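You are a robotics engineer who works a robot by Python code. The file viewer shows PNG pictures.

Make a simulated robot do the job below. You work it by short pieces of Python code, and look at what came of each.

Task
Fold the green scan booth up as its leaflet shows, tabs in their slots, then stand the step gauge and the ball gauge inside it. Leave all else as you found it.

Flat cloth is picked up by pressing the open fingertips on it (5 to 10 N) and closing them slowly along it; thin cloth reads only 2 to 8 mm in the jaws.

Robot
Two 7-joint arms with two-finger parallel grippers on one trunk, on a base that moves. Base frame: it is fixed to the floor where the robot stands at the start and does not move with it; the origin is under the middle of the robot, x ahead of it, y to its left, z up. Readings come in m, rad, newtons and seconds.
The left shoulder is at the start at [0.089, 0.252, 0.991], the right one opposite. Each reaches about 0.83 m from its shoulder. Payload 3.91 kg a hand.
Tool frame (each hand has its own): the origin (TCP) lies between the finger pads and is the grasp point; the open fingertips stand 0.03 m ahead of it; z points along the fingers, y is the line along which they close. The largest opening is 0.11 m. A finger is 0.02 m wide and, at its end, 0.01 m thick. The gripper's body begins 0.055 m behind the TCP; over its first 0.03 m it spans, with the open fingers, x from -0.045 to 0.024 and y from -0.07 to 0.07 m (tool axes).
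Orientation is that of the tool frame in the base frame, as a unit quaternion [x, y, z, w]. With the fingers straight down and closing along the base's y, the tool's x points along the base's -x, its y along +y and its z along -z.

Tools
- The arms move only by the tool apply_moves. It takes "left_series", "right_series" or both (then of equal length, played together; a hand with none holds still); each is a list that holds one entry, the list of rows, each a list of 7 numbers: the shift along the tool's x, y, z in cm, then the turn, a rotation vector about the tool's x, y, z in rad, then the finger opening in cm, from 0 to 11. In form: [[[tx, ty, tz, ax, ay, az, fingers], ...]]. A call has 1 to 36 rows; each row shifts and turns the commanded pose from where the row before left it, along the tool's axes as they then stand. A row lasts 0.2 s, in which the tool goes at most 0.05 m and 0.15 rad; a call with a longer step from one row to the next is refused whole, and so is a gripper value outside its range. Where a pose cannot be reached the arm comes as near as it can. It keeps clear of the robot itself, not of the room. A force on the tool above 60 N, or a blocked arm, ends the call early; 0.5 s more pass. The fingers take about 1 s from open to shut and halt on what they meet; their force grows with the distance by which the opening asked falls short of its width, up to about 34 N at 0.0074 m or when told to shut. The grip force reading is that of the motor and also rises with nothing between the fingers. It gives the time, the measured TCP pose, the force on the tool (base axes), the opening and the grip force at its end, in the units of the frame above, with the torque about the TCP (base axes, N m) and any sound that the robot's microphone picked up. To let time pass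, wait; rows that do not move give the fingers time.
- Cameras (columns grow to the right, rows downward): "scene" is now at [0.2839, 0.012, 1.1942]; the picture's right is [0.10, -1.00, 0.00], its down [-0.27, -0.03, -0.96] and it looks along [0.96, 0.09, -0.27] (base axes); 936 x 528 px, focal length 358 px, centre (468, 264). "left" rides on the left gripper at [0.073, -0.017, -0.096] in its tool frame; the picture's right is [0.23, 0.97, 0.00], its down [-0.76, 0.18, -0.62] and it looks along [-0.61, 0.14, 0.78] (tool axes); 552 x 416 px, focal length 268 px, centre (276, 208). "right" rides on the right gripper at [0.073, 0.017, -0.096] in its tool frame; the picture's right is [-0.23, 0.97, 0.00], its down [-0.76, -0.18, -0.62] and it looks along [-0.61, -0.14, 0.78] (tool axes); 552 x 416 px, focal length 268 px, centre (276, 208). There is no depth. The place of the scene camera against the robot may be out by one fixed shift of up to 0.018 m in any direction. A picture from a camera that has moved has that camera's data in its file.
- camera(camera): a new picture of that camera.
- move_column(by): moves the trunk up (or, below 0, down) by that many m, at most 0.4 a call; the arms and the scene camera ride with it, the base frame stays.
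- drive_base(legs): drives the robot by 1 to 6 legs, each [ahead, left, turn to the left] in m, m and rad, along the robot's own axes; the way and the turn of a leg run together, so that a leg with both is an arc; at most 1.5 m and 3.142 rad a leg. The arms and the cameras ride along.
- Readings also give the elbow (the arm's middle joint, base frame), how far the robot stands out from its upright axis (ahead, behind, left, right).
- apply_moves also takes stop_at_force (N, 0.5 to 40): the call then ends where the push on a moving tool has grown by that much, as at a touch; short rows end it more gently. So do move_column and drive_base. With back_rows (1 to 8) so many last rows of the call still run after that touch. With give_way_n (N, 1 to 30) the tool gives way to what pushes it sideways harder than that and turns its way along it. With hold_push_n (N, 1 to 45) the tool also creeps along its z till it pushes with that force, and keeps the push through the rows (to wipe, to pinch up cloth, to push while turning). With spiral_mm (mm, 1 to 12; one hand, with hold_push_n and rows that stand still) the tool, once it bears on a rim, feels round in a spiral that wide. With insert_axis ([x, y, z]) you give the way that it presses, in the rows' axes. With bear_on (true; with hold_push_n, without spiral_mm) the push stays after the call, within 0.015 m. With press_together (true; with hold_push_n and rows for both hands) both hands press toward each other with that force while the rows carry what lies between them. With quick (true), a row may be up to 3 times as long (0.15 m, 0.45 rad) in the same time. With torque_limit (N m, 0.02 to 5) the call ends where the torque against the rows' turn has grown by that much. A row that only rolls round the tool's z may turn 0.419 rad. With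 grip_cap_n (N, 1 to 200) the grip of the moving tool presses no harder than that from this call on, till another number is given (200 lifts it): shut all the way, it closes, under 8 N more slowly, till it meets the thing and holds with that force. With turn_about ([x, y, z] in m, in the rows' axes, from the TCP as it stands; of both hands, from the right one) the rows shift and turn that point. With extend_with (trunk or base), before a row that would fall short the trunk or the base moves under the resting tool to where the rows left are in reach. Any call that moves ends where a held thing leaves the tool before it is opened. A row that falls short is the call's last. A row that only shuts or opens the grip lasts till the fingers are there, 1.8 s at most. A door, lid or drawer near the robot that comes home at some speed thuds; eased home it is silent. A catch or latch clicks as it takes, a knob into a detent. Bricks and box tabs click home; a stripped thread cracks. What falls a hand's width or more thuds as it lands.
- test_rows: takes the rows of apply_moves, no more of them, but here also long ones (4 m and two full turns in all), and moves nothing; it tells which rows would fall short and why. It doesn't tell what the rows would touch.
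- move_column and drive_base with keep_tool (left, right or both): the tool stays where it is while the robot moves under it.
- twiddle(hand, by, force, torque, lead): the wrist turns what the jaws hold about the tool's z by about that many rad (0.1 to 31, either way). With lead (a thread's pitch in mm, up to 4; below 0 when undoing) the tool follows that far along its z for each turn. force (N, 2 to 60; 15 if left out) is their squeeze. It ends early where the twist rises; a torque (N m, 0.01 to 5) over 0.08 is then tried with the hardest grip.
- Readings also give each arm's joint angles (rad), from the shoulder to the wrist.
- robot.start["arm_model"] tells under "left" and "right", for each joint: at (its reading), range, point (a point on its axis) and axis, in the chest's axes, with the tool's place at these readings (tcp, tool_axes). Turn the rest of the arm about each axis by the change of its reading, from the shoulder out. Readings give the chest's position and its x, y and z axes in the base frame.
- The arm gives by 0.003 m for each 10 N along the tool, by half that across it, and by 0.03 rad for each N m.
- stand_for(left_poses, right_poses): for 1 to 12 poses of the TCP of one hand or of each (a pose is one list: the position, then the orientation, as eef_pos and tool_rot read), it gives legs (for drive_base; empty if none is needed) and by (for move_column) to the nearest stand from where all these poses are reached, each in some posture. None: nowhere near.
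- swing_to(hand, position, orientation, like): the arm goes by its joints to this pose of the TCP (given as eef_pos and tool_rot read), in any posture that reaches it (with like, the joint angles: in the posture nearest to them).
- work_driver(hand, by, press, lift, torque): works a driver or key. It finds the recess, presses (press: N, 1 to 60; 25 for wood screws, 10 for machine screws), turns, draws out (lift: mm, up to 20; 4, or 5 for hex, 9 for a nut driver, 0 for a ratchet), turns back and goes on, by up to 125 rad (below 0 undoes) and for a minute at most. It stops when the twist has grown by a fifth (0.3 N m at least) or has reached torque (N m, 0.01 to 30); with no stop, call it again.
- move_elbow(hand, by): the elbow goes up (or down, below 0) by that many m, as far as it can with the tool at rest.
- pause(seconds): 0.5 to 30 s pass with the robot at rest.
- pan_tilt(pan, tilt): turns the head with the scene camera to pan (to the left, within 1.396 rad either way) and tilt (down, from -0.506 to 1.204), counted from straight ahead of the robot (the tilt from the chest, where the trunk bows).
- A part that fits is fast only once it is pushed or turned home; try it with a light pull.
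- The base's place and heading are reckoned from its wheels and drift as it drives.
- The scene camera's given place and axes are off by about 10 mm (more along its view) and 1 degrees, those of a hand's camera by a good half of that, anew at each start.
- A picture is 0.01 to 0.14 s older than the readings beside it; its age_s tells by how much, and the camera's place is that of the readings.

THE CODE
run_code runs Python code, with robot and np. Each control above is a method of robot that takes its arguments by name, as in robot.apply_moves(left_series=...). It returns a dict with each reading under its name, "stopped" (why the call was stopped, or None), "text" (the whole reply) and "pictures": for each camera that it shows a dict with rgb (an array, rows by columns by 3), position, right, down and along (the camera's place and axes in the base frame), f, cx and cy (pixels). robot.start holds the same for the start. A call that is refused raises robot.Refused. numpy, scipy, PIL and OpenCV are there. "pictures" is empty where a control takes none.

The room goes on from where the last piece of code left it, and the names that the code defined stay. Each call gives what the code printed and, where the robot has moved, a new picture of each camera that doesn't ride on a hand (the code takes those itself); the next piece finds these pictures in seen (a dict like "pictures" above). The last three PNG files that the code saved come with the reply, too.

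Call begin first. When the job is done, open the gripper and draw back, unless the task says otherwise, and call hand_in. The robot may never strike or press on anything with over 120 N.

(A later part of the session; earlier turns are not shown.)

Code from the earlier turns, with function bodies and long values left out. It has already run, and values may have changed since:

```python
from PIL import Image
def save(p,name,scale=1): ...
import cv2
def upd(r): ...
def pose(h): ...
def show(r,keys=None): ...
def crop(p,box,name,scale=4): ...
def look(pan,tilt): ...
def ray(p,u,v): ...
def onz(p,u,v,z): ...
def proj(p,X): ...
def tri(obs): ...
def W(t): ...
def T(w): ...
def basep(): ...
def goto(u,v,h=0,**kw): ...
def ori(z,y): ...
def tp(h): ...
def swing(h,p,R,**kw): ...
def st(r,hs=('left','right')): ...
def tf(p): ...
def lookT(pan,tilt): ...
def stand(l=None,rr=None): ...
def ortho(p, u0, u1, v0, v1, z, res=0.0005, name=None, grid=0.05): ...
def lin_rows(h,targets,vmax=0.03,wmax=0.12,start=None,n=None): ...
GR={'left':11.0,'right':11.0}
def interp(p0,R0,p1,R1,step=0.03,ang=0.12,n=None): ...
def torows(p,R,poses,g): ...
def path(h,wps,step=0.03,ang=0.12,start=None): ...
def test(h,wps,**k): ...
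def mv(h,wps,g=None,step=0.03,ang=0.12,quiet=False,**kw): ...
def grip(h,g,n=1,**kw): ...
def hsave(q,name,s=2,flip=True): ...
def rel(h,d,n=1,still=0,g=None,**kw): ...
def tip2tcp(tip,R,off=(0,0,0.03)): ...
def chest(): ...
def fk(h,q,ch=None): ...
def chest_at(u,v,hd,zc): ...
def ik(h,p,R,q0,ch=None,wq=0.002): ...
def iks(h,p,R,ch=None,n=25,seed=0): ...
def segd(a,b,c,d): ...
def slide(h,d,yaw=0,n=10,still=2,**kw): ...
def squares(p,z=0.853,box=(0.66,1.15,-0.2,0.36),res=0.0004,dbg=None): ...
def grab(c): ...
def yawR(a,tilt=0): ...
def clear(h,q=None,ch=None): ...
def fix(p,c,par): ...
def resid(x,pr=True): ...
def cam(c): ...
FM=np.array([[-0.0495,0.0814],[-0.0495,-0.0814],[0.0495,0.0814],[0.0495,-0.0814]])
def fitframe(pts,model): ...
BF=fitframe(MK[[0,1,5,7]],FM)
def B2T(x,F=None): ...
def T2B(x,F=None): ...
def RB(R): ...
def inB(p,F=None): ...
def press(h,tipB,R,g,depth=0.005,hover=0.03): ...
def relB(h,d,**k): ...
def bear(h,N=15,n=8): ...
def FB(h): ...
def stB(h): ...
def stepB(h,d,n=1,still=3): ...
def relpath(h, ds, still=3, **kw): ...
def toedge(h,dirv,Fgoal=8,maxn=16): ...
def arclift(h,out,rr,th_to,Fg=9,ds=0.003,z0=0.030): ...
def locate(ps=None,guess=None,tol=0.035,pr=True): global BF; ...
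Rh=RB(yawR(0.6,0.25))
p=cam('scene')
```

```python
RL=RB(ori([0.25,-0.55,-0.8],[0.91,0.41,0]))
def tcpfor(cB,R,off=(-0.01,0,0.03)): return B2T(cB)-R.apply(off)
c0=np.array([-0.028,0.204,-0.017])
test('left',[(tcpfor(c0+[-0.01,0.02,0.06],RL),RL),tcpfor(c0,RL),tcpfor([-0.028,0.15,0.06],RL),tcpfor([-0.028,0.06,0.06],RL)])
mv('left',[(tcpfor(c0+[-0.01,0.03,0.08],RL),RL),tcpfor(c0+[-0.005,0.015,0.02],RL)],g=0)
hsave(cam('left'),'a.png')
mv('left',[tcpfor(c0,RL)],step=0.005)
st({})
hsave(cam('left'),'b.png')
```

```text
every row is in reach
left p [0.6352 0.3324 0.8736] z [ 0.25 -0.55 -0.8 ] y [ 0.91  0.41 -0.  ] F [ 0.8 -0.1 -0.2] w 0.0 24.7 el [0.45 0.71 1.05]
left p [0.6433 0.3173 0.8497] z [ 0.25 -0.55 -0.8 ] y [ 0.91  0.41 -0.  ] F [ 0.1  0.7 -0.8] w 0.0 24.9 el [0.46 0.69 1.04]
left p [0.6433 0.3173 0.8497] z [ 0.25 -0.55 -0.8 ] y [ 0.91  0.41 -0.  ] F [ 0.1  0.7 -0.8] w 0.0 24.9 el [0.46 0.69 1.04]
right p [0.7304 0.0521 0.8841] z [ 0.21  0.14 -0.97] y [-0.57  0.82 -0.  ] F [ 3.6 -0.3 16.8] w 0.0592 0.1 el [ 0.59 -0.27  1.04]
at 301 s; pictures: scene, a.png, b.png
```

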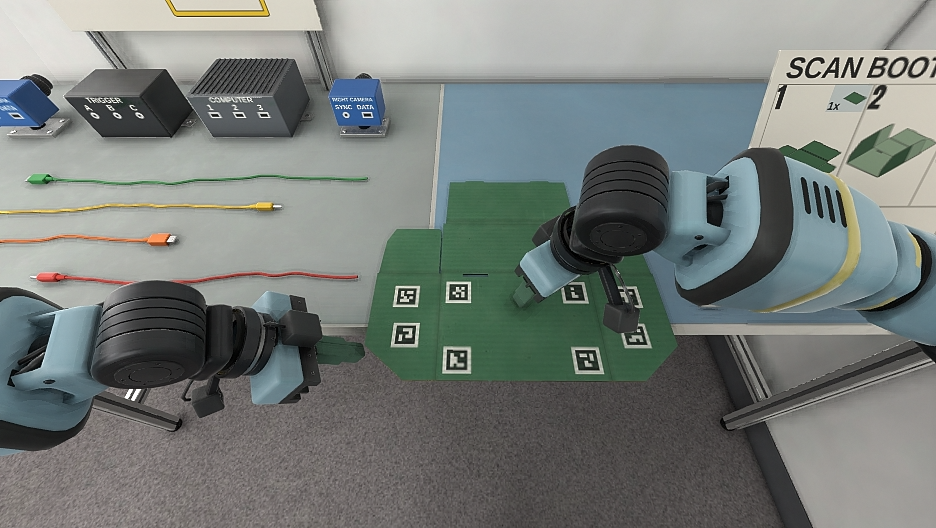

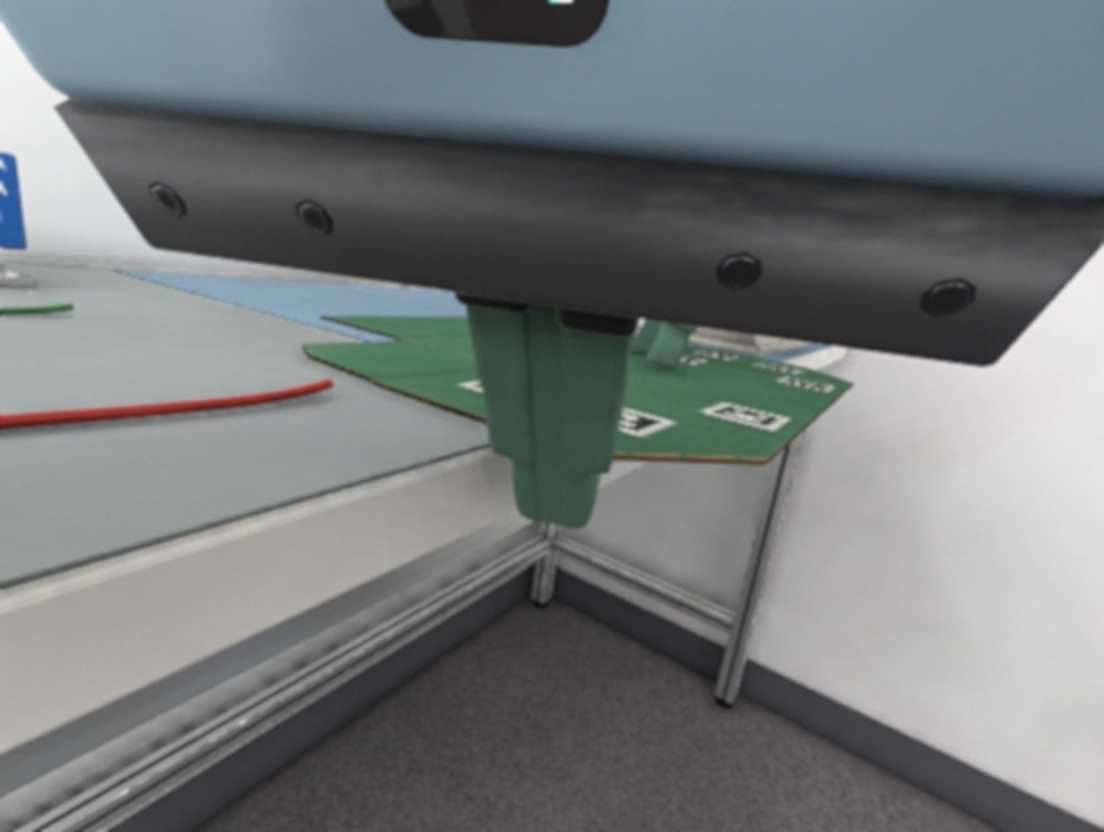

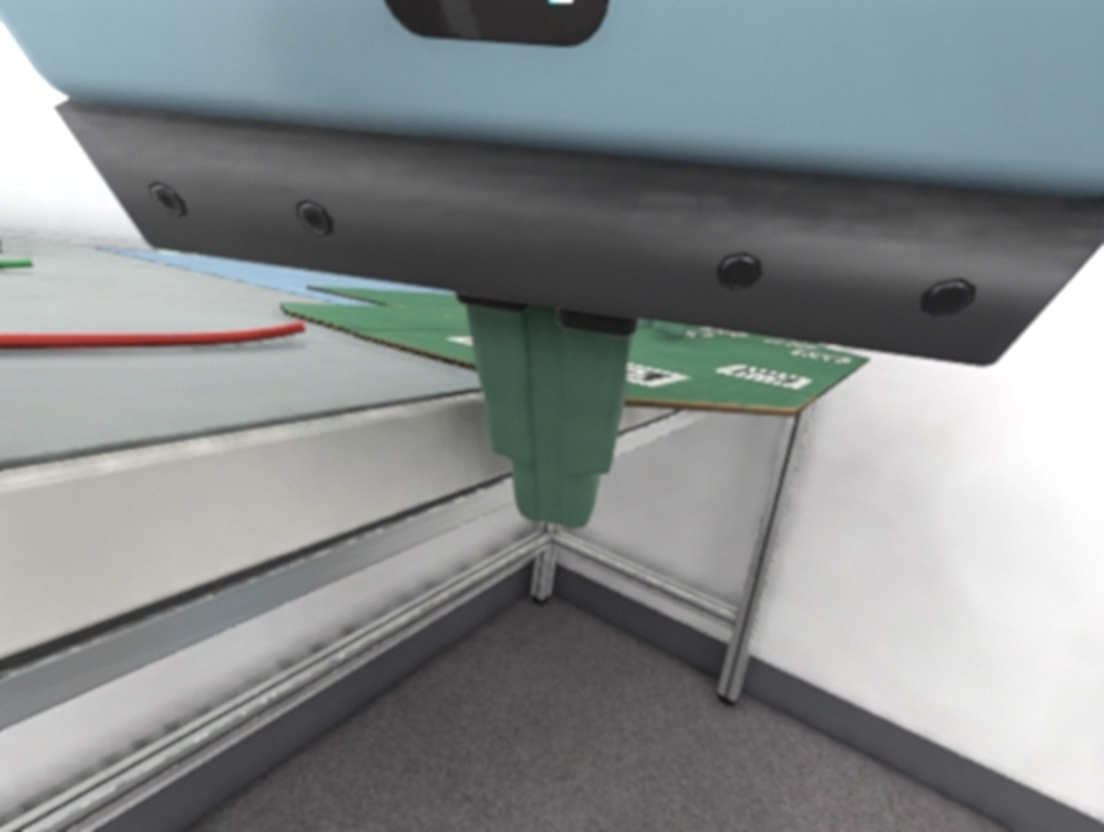

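```python
def model(wl=0,wr=0,el=0,er=0,bk=0,s1=0,s2=0):
    # angles in deg; returns dict of polygons in box frame (inner faces)
    P={}; z=0.003
    P['floor']=np.array([[-.0755,.1075,z],[.084,.1075,z],[.084,-.1075,z],[-.0755,-.1075,z]])
    for n,sg,w,e in(('L',1,wl,el),('R',-1,wr,er)):
        w=np.radians(w);e=np.radians(e)
        d=np.array([0,sg*np.cos(w),np.sin(w)]); nn=np.array([0,-sg*np.sin(w),np.cos(w)]); o=np.array([0,sg*.1075,z]); ax=np.array([1.,0,0])
        P['wall'+n]=np.array([o+ax*a+d*r for a,r in[(-.0755,0),(-.0755,.0405),(-.03,.0935),(.0805,.0935),(.0805,0)]])
        de=ax*np.cos(e)+nn*np.sin(e)
        P['ear'+n]=np.array([o+ax*.0805+de*a+d*r for a,r in[(0,.0035),(0,.0915),(.0615,.0865),(.0865,.0755),(.0865,.005)]])
    o=np.array([.084,0,z]); t=0
    for n,L,an,hw in(('back',.095,bk,.1085),('strip',.007,s1,.104),('flap',.091,s2,.103)):
        t+=np.radians(an); o2=o+L*np.array([np.cos(t),0,np.sin(t)]); b=np.array([0,hw,0])
        P[n]=np.array([o+b,o2+b,o2-b,o-b]); o=o2
    return P
def overlay(p,name,box=None,s=3,flip=False,**ang):
    im=np.asarray(p['rgb']).astype(np.uint8); im=cv2.resize(im,None,fx=s,fy=s,interpolation=cv2.INTER_CUBIC)
    if ang:
        for n,poly in model(**ang).items():
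            X=B2T(poly)
            if np.min((X-p['position'])@p['along'])<0.01: continue
            cv2.polylines(im,[np.round(proj(p,X)*s).astype(np.int32)],True,(255,60,60),1,cv2.LINE_AA)
    if box is None and im.shape[1]>2000:
        c=proj(p,B2T([0.05,0,0.03])); box=(c[0]-220,c[1]-160,c[0]+220,c[1]+160)
    if box: b=[max(0,int(v*s)) for v in box]; im=im[b[1]:b[3],b[0]:b[2]]
    if flip: im=im[::-1,::-1]
    Image.fromarray(np.ascontiguousarray(im)).save(name)
def cpath(h,cs,R,step=0.008,still=3,**kw):
    p,R0=tp(h); poses=path(h,[(tcpfor(c,R),R) for c in cs],step=step); 
    assert len(poses)+still<=36,len(poses)
    poses+=[poses[-1]]*still
    r=upd(robot.apply_moves(**{h+'_series':[torows(p,R0,poses,GR[h])]},**kw))
    if r['stopped']: print(r['stopped'])
    for k in r:
        if 'sound' in k or 'heard' in k: print(k,r[k])
    print(h,'c',np.round(T2B(tp(h)[0]+tp(h)[1].apply([-0.01,0,0.03])),4),'F',np.round(FB(h),1)); return r
def cw(th,sg=1):
    t=np.radians(th); a=np.interp(th,[20,50],[-0.028,0.0])
    if th<=55: return np.array([a,sg*(0.1075+0.0935*np.cos(t)-0.013),0.0935*np.sin(t)-0.017])
    return np.array([a,sg*(0.1075+0.072*np.cos(t)+0.002*np.sin(t)),0.072*np.sin(t)])
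for ths in([0,5,10],[15,20,25,30],[35,40,45,50]):
    cpath('left',[cw(t) for t in ths],RL)
stB('right')
overlay(cam('scene'),'a.png',wl=50); hsave(cam('left'),'b.png')
```

```text
left c [-0.0278  0.1877 -0.0005] F [-1.5  2.1 -1.9]
left c [-0.0205  0.1747  0.0296] F [-3.2  3.4 -2.2]
left c [0.0004 0.1559 0.0539] F [-2.   0.7 -2.5]
right B [ 0.0499 -0.0378  0.0341] F [ 5.2 -2.3 17.7]
at 308 s; pictures: scene, a.png, b.png
```

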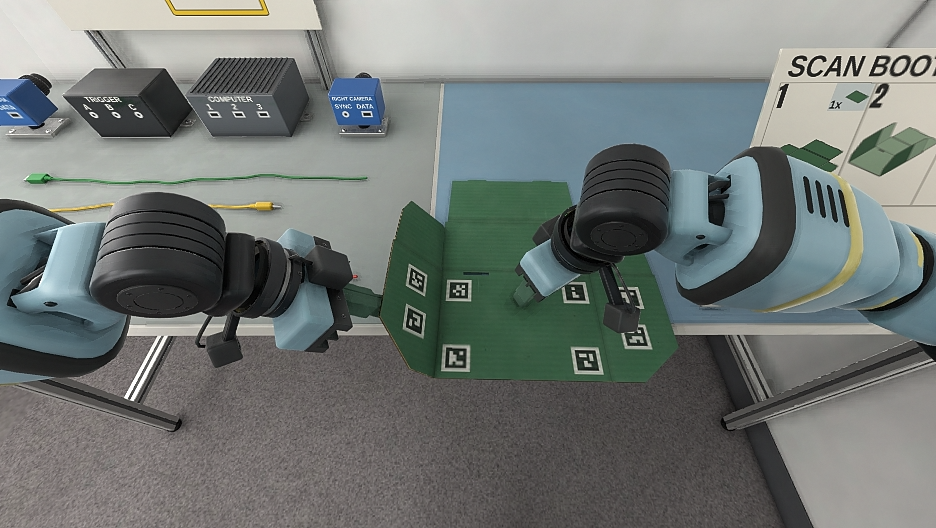

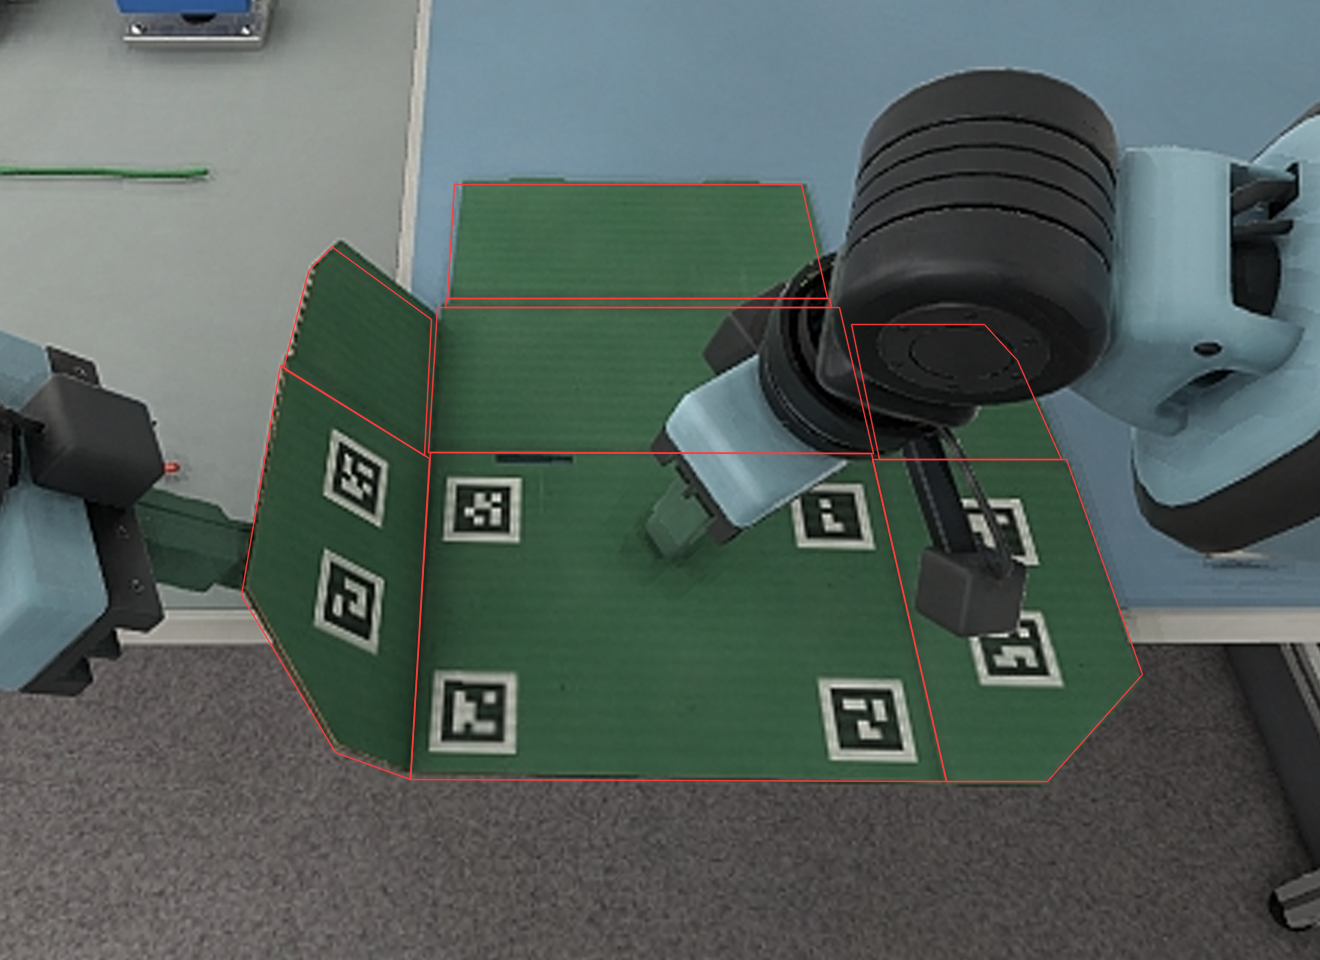

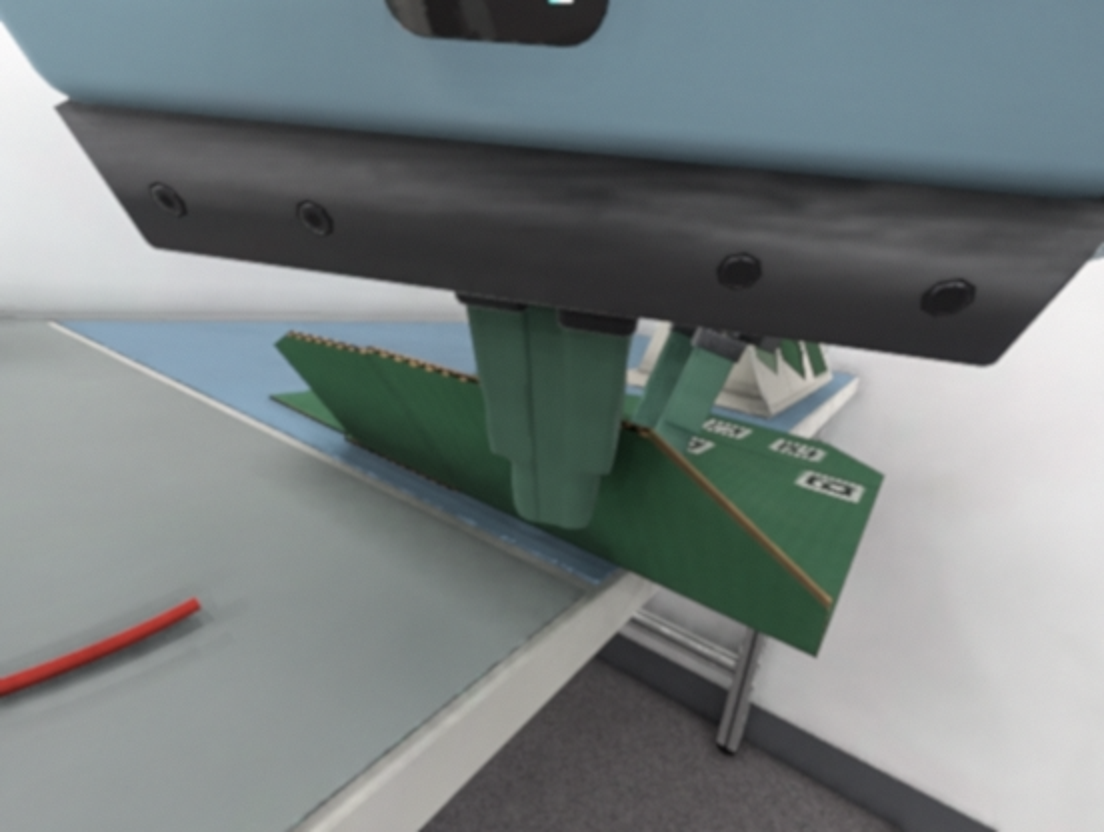

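```python
def cw(th,sg=1):
    t=np.radians(th); a=np.interp(th,[20,50,70],[-0.028,0.0,0.02])
    if th<=55: return np.array([a,sg*(0.1075+0.0935*np.cos(t)-0.013),0.0935*np.sin(t)-0.017])
    return np.array([a,sg*(0.1075+0.072*np.cos(t)+0.002*np.sin(t)),0.072*np.sin(t)])
bear('right',22)
for ths in([55,60,65,70],[75,80,85,90]):
    cpath('left',[cw(t) for t in ths],RL)
locate(); overlay(cam('scene'),'a.png',wl=90)
for ths in([85,80],[75,70],[65,60],[55,50]):
    cpath('left',[np.r_[0.02,cw(t)[1:]] for t in ths],RL)
overlay(cam('scene'),'b.png',wl=60); hsave(cam('left'),'c.png')
```

```text
right p [0.7309 0.0517 0.8841] z [ 0.21  0.14 -0.97] y [-0.56  0.83 -0.  ] F [ 3.  -2.4 22.1] w 0.0594 0.0 el [ 0.59 -0.26  1.04]
left c [0.0206 0.1331 0.0695] F [-1.5  1.4 -1.3]
left c [0.0198 0.1103 0.0725] F [1.5 2.2 2. ]
locate failed 1
left c [0.0204 0.1221 0.0697] F [-1.9  1.3  1.2]
left c [0.02   0.133  0.0684] F [ 0.3  0.5 -2. ]
left c [0.0201 0.145  0.0613] F [ 0.4  0.2 -0.6]
left c [0.0207 0.1546 0.0538] F [ 0.3 -0.1 -1. ]
at 318 s; pictures: scene, a.png, b.png, c.png
```

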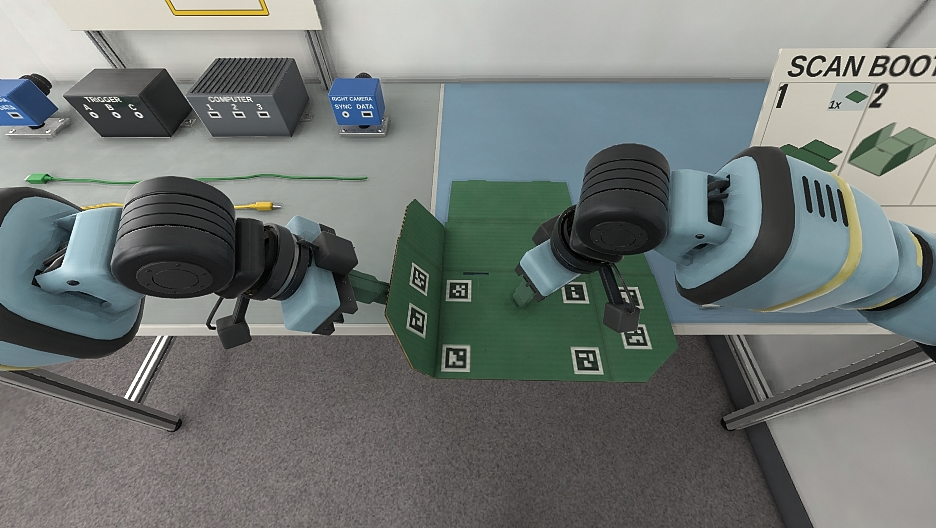

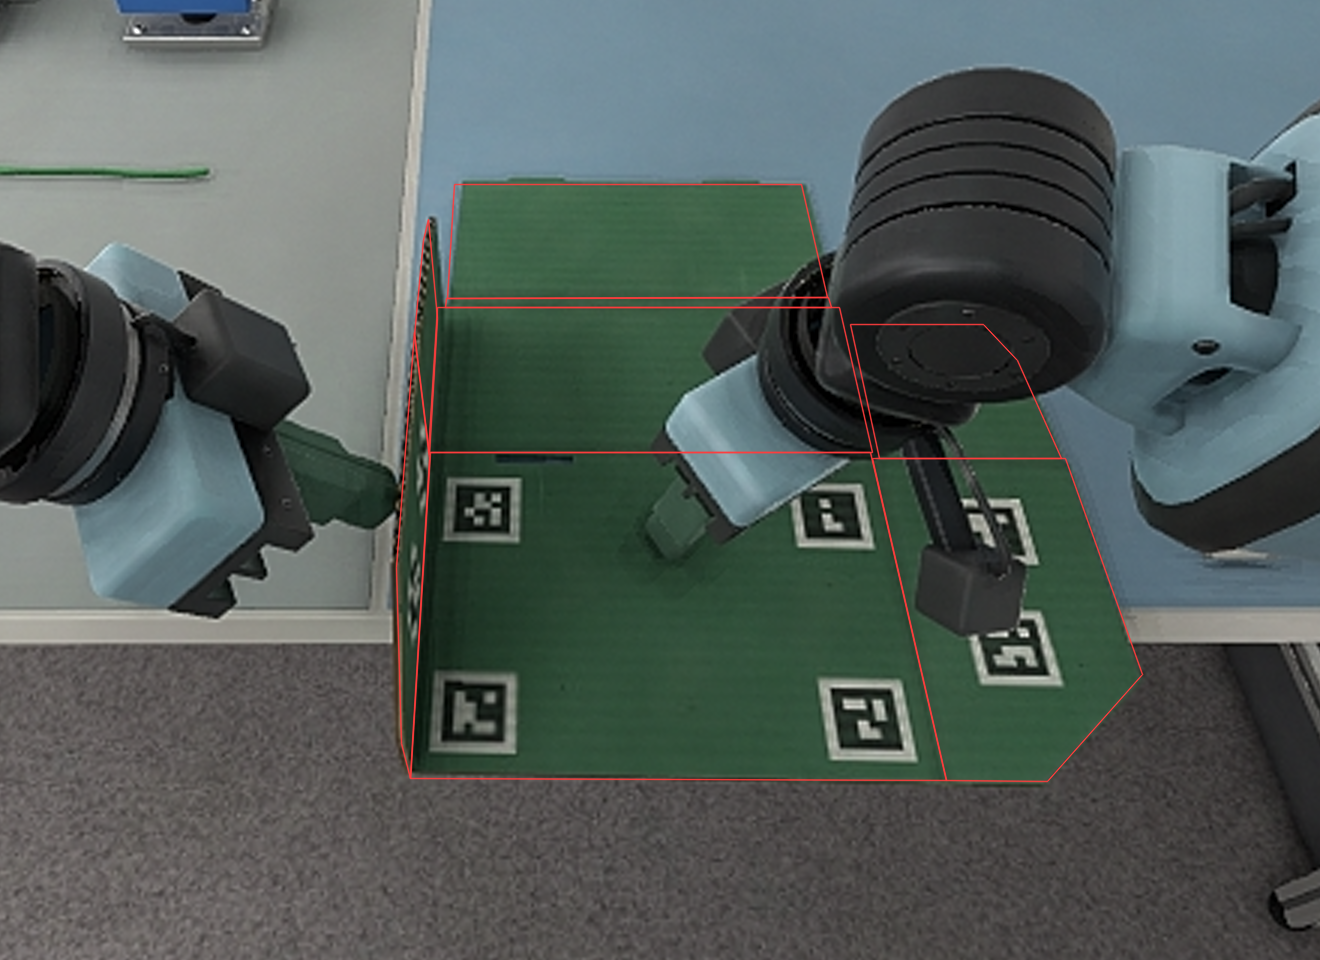

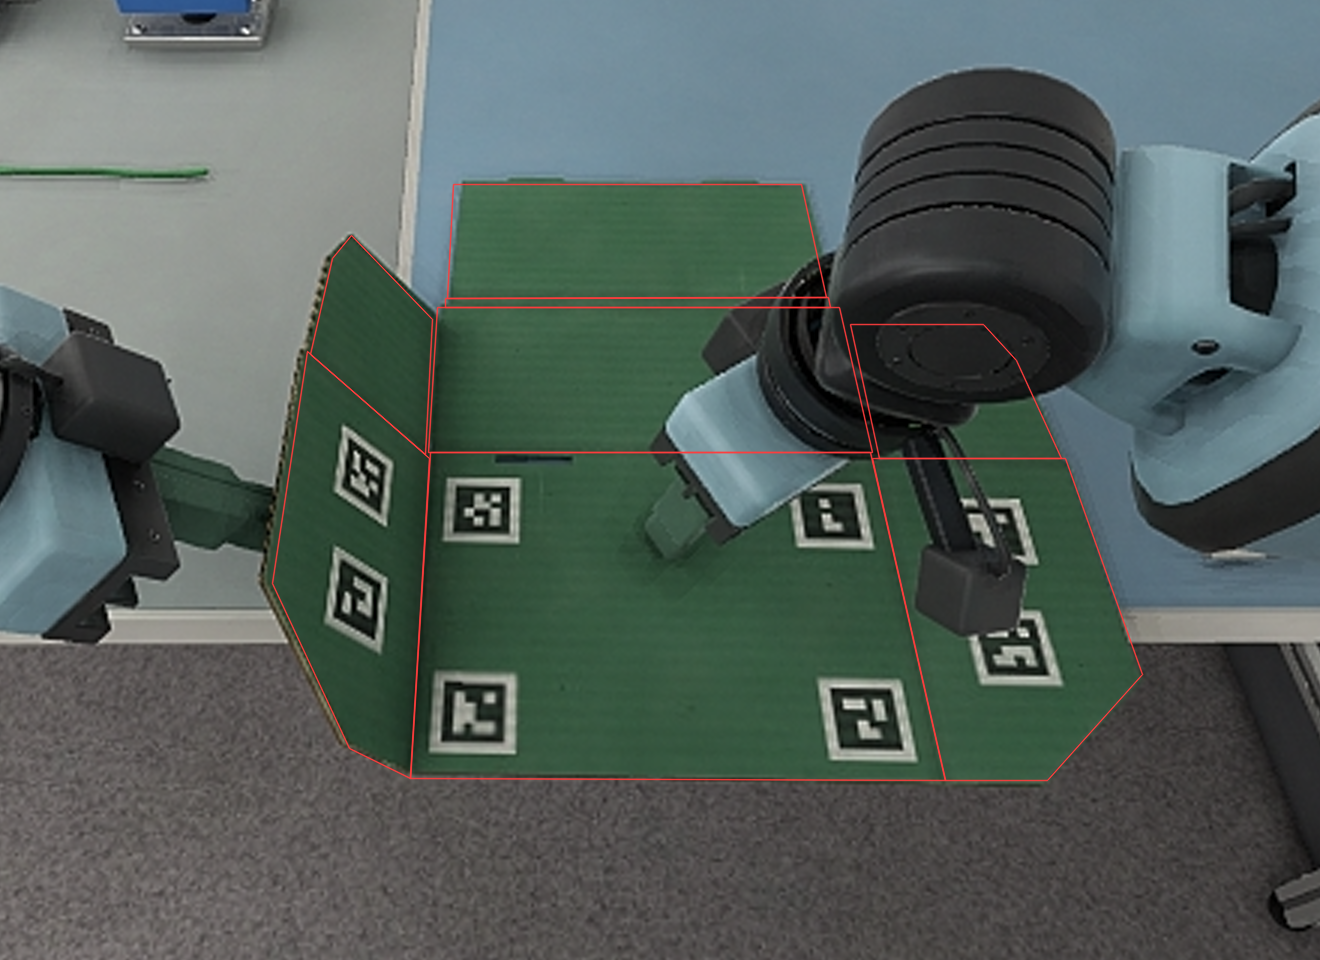

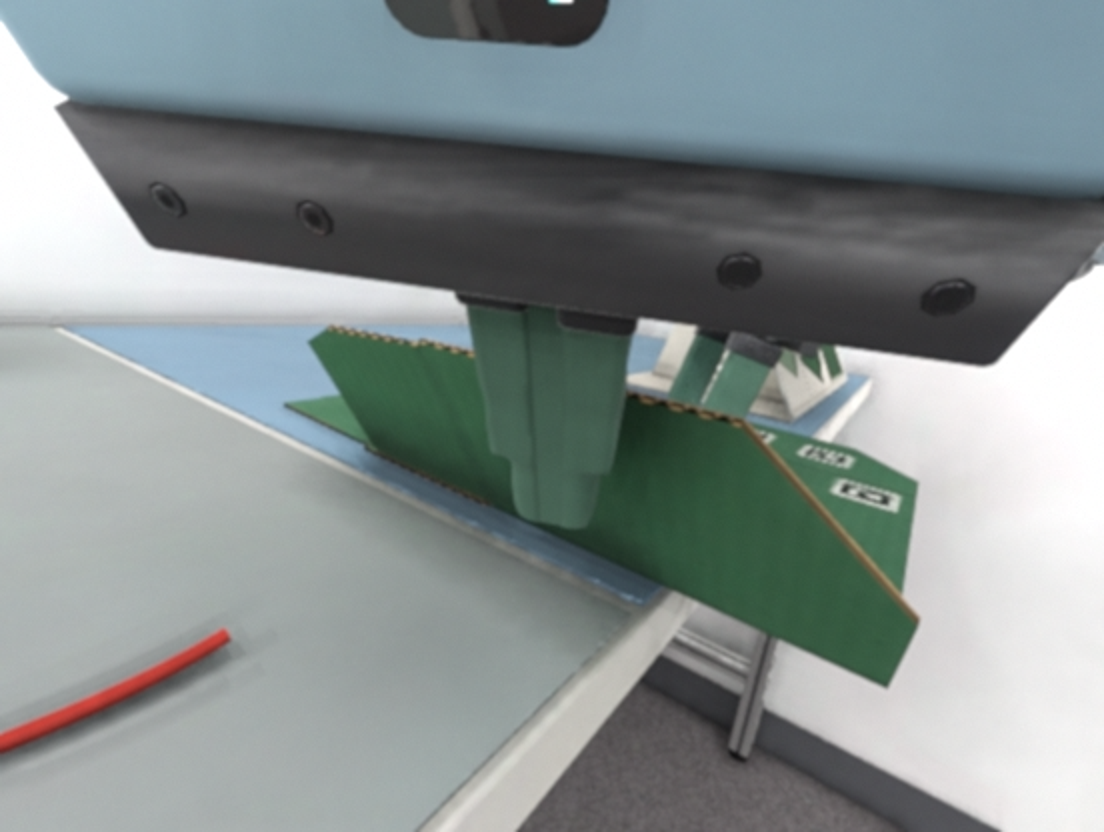

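```python
def squares(p,z=0.853,box=(0.66,1.15,-0.2,0.36),res=0.0004,dbg=None):
    u0,u1,v0,v1=box
    im=ortho(p,u0,u1,v0,v1,z,res=res,grid=0).astype(np.float32)
    mn=cv2.GaussianBlur(im.min(2),(0,0),1.0); out=[]
    for thr in(115,100,85,70,130):
        m=(mn>thr).astype(np.uint8)
        cs,hi=cv2.findContours(m,cv2.RETR_CCOMP,cv2.CHAIN_APPROX_NONE)
        for c,h in zip(cs,hi[0] if hi is not None else []):
            if h[3]!=-1: continue
            a=cv2.contourArea(c)*res*res
            if not 0.00105<a<0.0016: continue
            (cx,cy),(w,hh),an=cv2.minAreaRect(c)
            if a/(w*hh*res*res)<0.92 or not 0.9<w/hh<1.11: continue
            M=cv2.moments(c); X=np.array([u1-M['m01']/M['m00']*res,v1-M['m10']/M['m00']*res,z])
            if all(np.linalg.norm(X-o[0])>0.01 for o in out): out.append((X,proj(p,X)))
    return out
locate()
def cw2(th,sg=1,a=0.025,r=0.072): 
    t=np.radians(th); return np.array([a,sg*(0.1075+r*np.cos(t)+0.003*np.sin(t)),r*np.sin(t)+0.003-0.003*np.cos(t)])
cpath('left',[cw2(t) for t in(60,75,90,100,110)],RL)
cpath('left',[cw2(t) for t in(116,122)],RL); stB('right')
overlay(cam('scene'),'a.png',wl=122)
cpath('left',[cw2(t) for t in(110,100,90,80,70)],RL)
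overlay(cam('scene'),'b.png',wl=85)
```

```text
BF [ 0.6814  0.0895 -0.0148] n 3 err 0.0004
left c [0.0246 0.0856 0.0725] F [-0.6  2.1 -1.3]
left c [0.0239 0.0713 0.0647] F [2.2 1.5 2. ]
right B [ 0.0498 -0.0368  0.0341] F [ 2.6 -2.5 22. ]
left c [0.0265 0.1353 0.0695] F [0.3 0.3 1. ]
at 325 s; pictures: scene, a.png, b.png
```

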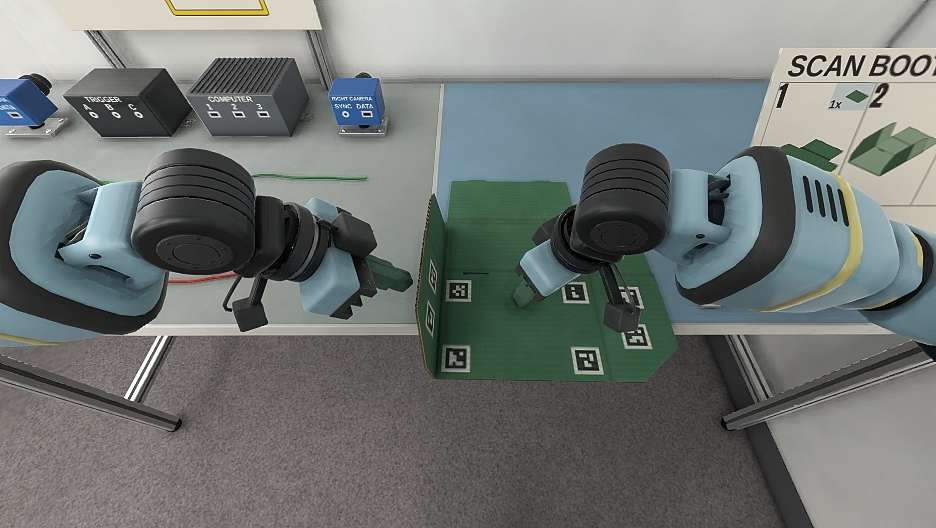

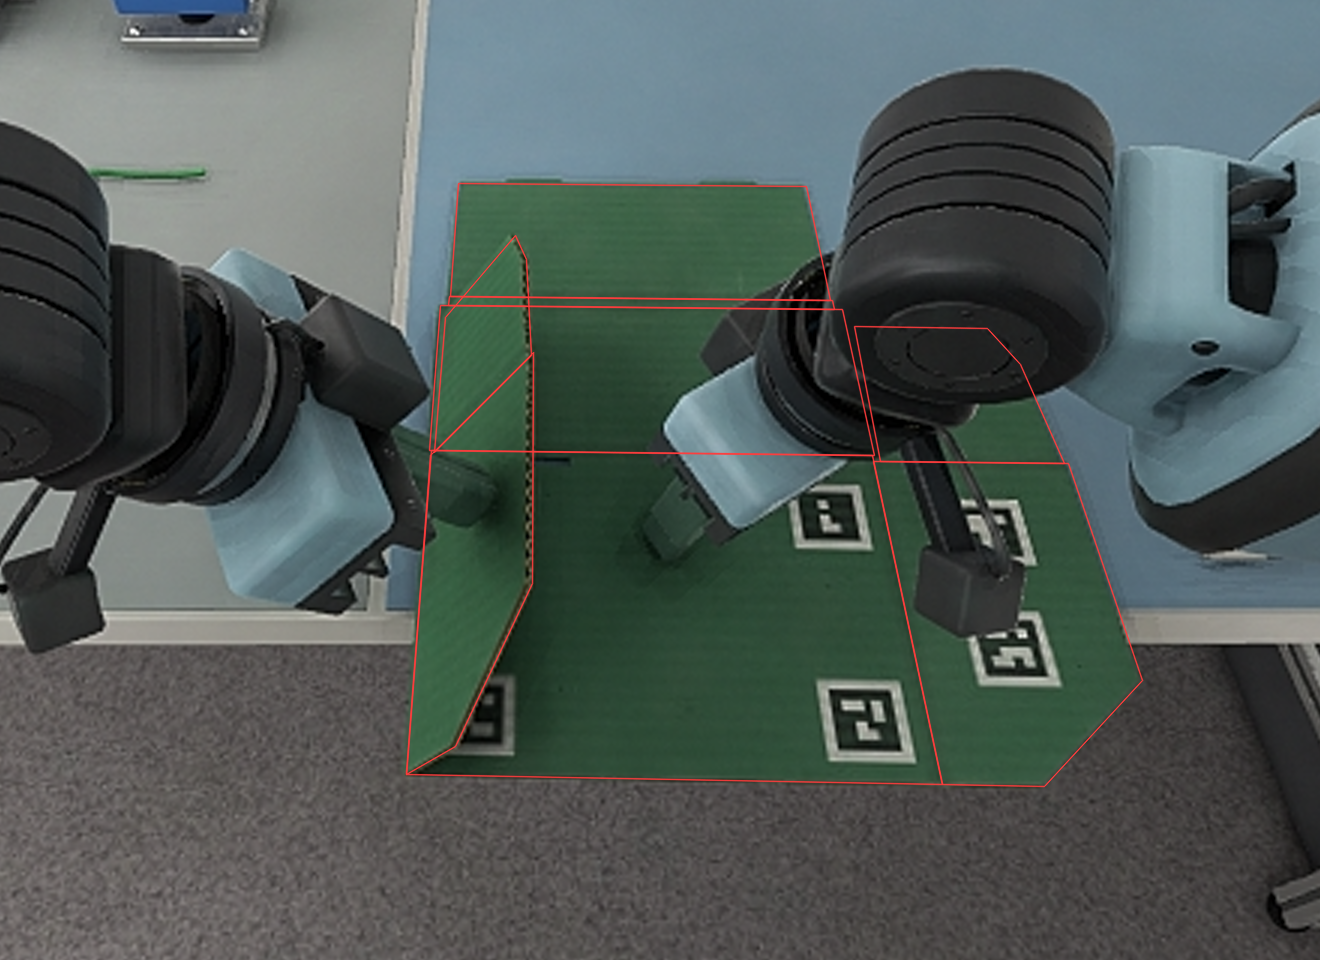

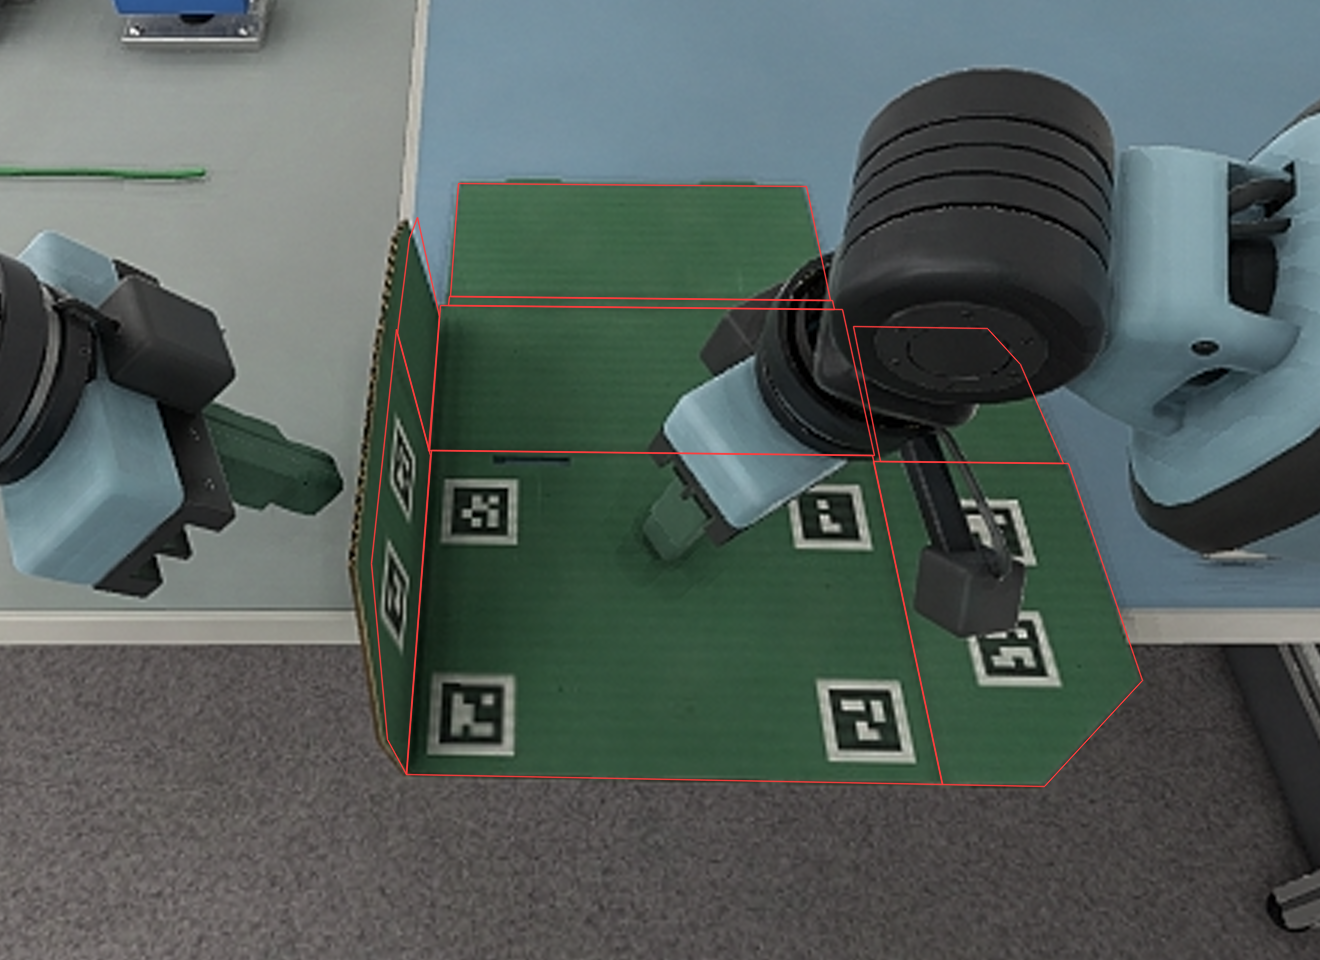

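```python
cpath('left',[cw2(t) for t in(80,90,100,110,120)],RL)
cpath('left',[cw2(t) for t in(127,133)],RL); stB('right')
cpath('left',[cw2(t) for t in(120,110,100,90,80,70)],RL)
locate()
overlay(cam('scene'),'b.png',wl=89)
```

```text
left c [0.0238 0.0749 0.0685] F [0.8 1.  1.1]
left c [0.0243 0.0611 0.057 ] F [-0.6  1.4  0.7]
right B [ 0.0496 -0.0367  0.0341] F [ 1.5 -2.3 21.8]
left c [0.0261 0.1343 0.069 ] F [-0.2 -0.5  0. ]
BF [ 0.6811  0.0895 -0.0131] n 3 err 0.0003
at 333 s; pictures: scene, b.png
```

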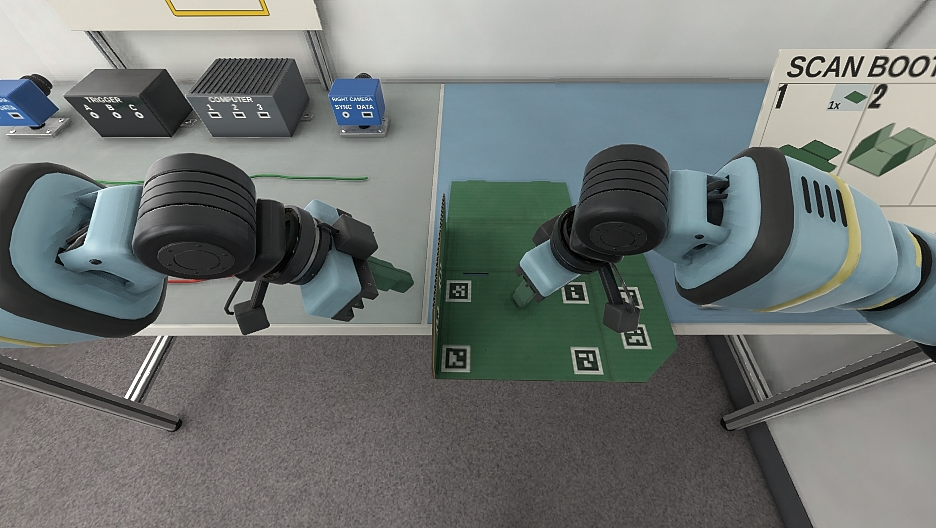

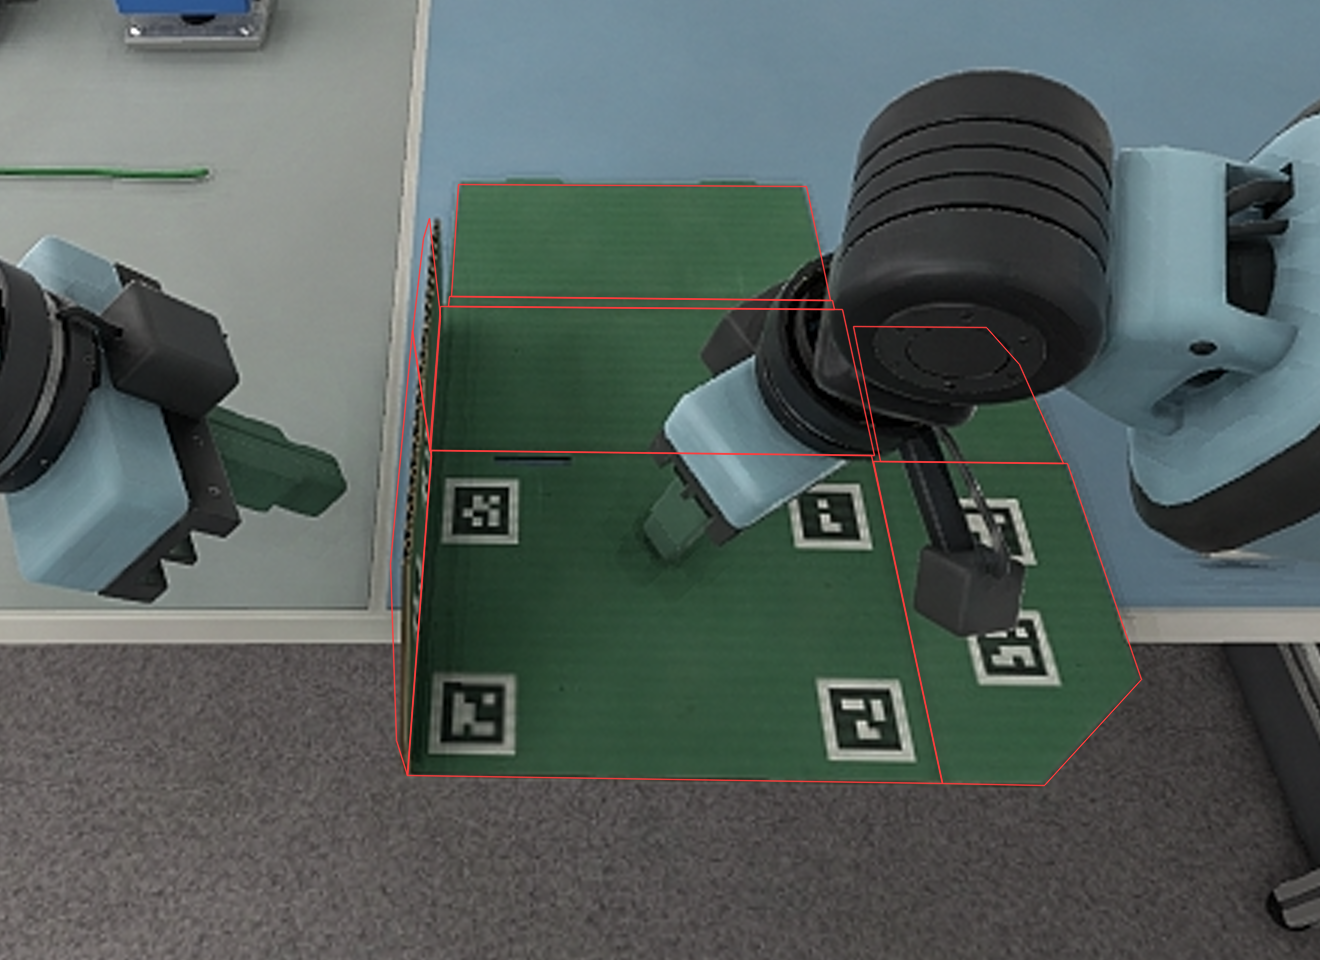

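```python
mv('left',[tp('left')[0]+[-0.03,0.12,0.08]],quiet=True)
slide('right',[0.0,0.08,0],0.01,n=14,hold_push_n=10)
locate(guess=BF+[0,0.075,0.01])
print(np.round(T2B(tp('right')[0]),3))
overlay(cam('scene'),'b.png',wl=92)
```

```text
right p [0.7258 0.132  0.8844] z [ 0.19  0.14 -0.97] y [-0.58  0.81 -0.  ] F [-0.6 -2.7  8. ] w 0.0597 0.1 el [ 0.62 -0.19  1.03]
locate failed 1
[0.044 0.043 0.034]
at 338 s; pictures: scene, b.png
```

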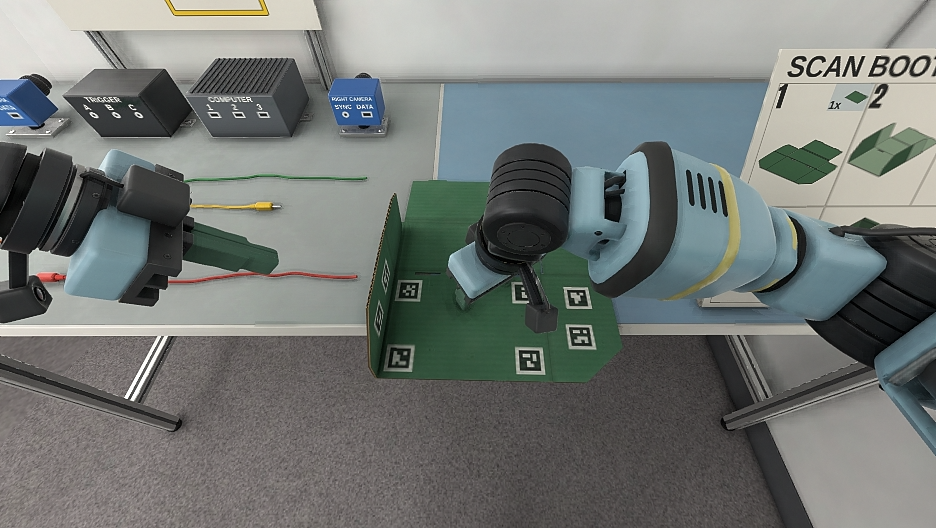

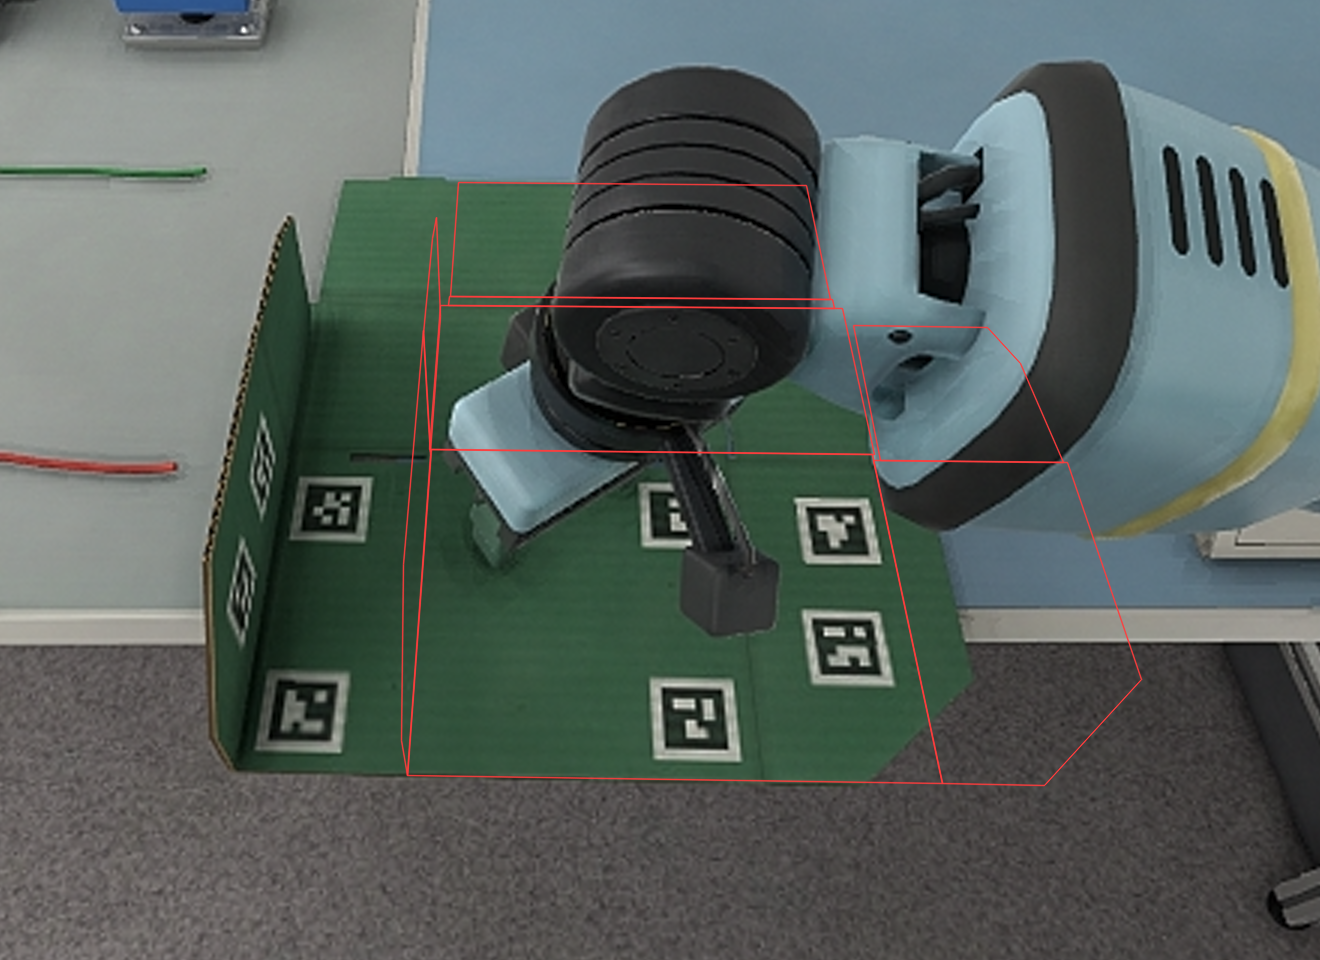

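```python
def squares(p,z=0.853,box=(0.66,1.15,-0.2,0.36),res=0.0004,dbg=None):
    u0,u1,v0,v1=box
    im=cv2.GaussianBlur(ortho(p,u0,u1,v0,v1,z,res=res,grid=0).astype(np.float32),(0,0),1.0)
    ra=(im[...,0]+1)/(im[...,1]+1); mn=im.min(2); out=[]
    masks=[ra>t for t in(0.82,0.86,0.78)]+[mn>t for t in(115,100,85,70,130)]
    for m in masks:
        cs,hi=cv2.findContours(m.astype(np.uint8),cv2.RETR_CCOMP,cv2.CHAIN_APPROX_NONE)
        for c,h in zip(cs,hi[0] if hi is not None else []):
            if h[3]!=-1: continue
            a=cv2.contourArea(c)*res*res
            if not 0.00105<a<0.0016: continue
            (cx,cy),(w,hh),an=cv2.minAreaRect(c)
            if a/(w*hh*res*res)<0.91 or not 0.9<w/hh<1.11: continue
            M=cv2.moments(c); X=np.array([u1-M['m01']/M['m00']*res,v1-M['m10']/M['m00']*res,z])
            if all(np.linalg.norm(X-o[0])>0.01 for o in out): out.append((X,proj(p,X)))
    return out
rel('right',[0,0,0.03],n=3)
mv('right',[[0.70,0.11,1.0],([0.62,-0.05,1.0],yawR(0.9,0.3))],g=0)
locate(guess=BF+[0,0.075,0.0])
Rh=RB(yawR(-0.4,0.12))
mv('left',[([0.68,0.33,1.03],Rh),B2T([0.045,0.012,0.16])],g=5,quiet=True)
press('left',[0.05,0.008,0.003],Rh,5.0,depth=0.003)
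bear('left',20)
locate()
overlay(cam('scene'),'b.png',wl=92)
```

```text
right p [0.7263 0.1313 0.9103] z [ 0.19  0.14 -0.97] y [-0.58  0.81 -0.  ] F [0.8 0.6 0. ] w 0.0594 0.0 el [ 0.62 -0.19  1.04]
right p [ 0.6188 -0.0457  1.0008] z [ 0.19  0.23 -0.95] y [-0.78  0.62 -0.  ] F [-0.3  0.5 -0.3] w 0.0 24.4 el [ 0.49 -0.37  1.09]
BF [ 0.6817  0.1606 -0.0196] n 4 err 0.0003
STOPPED: stopped in row 8 (left hand): the force on the tool changed by as much as was asked; the commanded pose now lies on the row's line, as far along as the tool got
left p [0.7387 0.165  0.8831] z [ 0.11 -0.05 -0.99] y [ 0.41  0.91 -0.  ] F [ 0.2 -0.4  1.5] w 0.0495 0.2 el [0.64 0.47 1.07]
left p [0.7387 0.1645 0.8829] z [ 0.11 -0.05 -0.99] y [ 0.41  0.91 -0.  ] F [0.2 1.6 6.2] w 0.0496 0.5 el [0.64 0.47 1.08]
({'up': 0.65, 'fore': 0.345, 'hand': 0.319, 'cam': 0.353}, 'el', [0.64, 0.47, 1.07], 'wr', [0.72, 0.17, 1.07])
left p [0.7388 0.1645 0.8827] z [ 0.11 -0.05 -0.99] y [ 0.41  0.91 -0.  ] F [-2.8  2.7 18.7] w 0.0496 0.6 el [0.64 0.47 1.07]
BF [ 0.6821  0.1596 -0.0197] n 3 err 0.0003
at 351 s; pictures: scene, b.png
```

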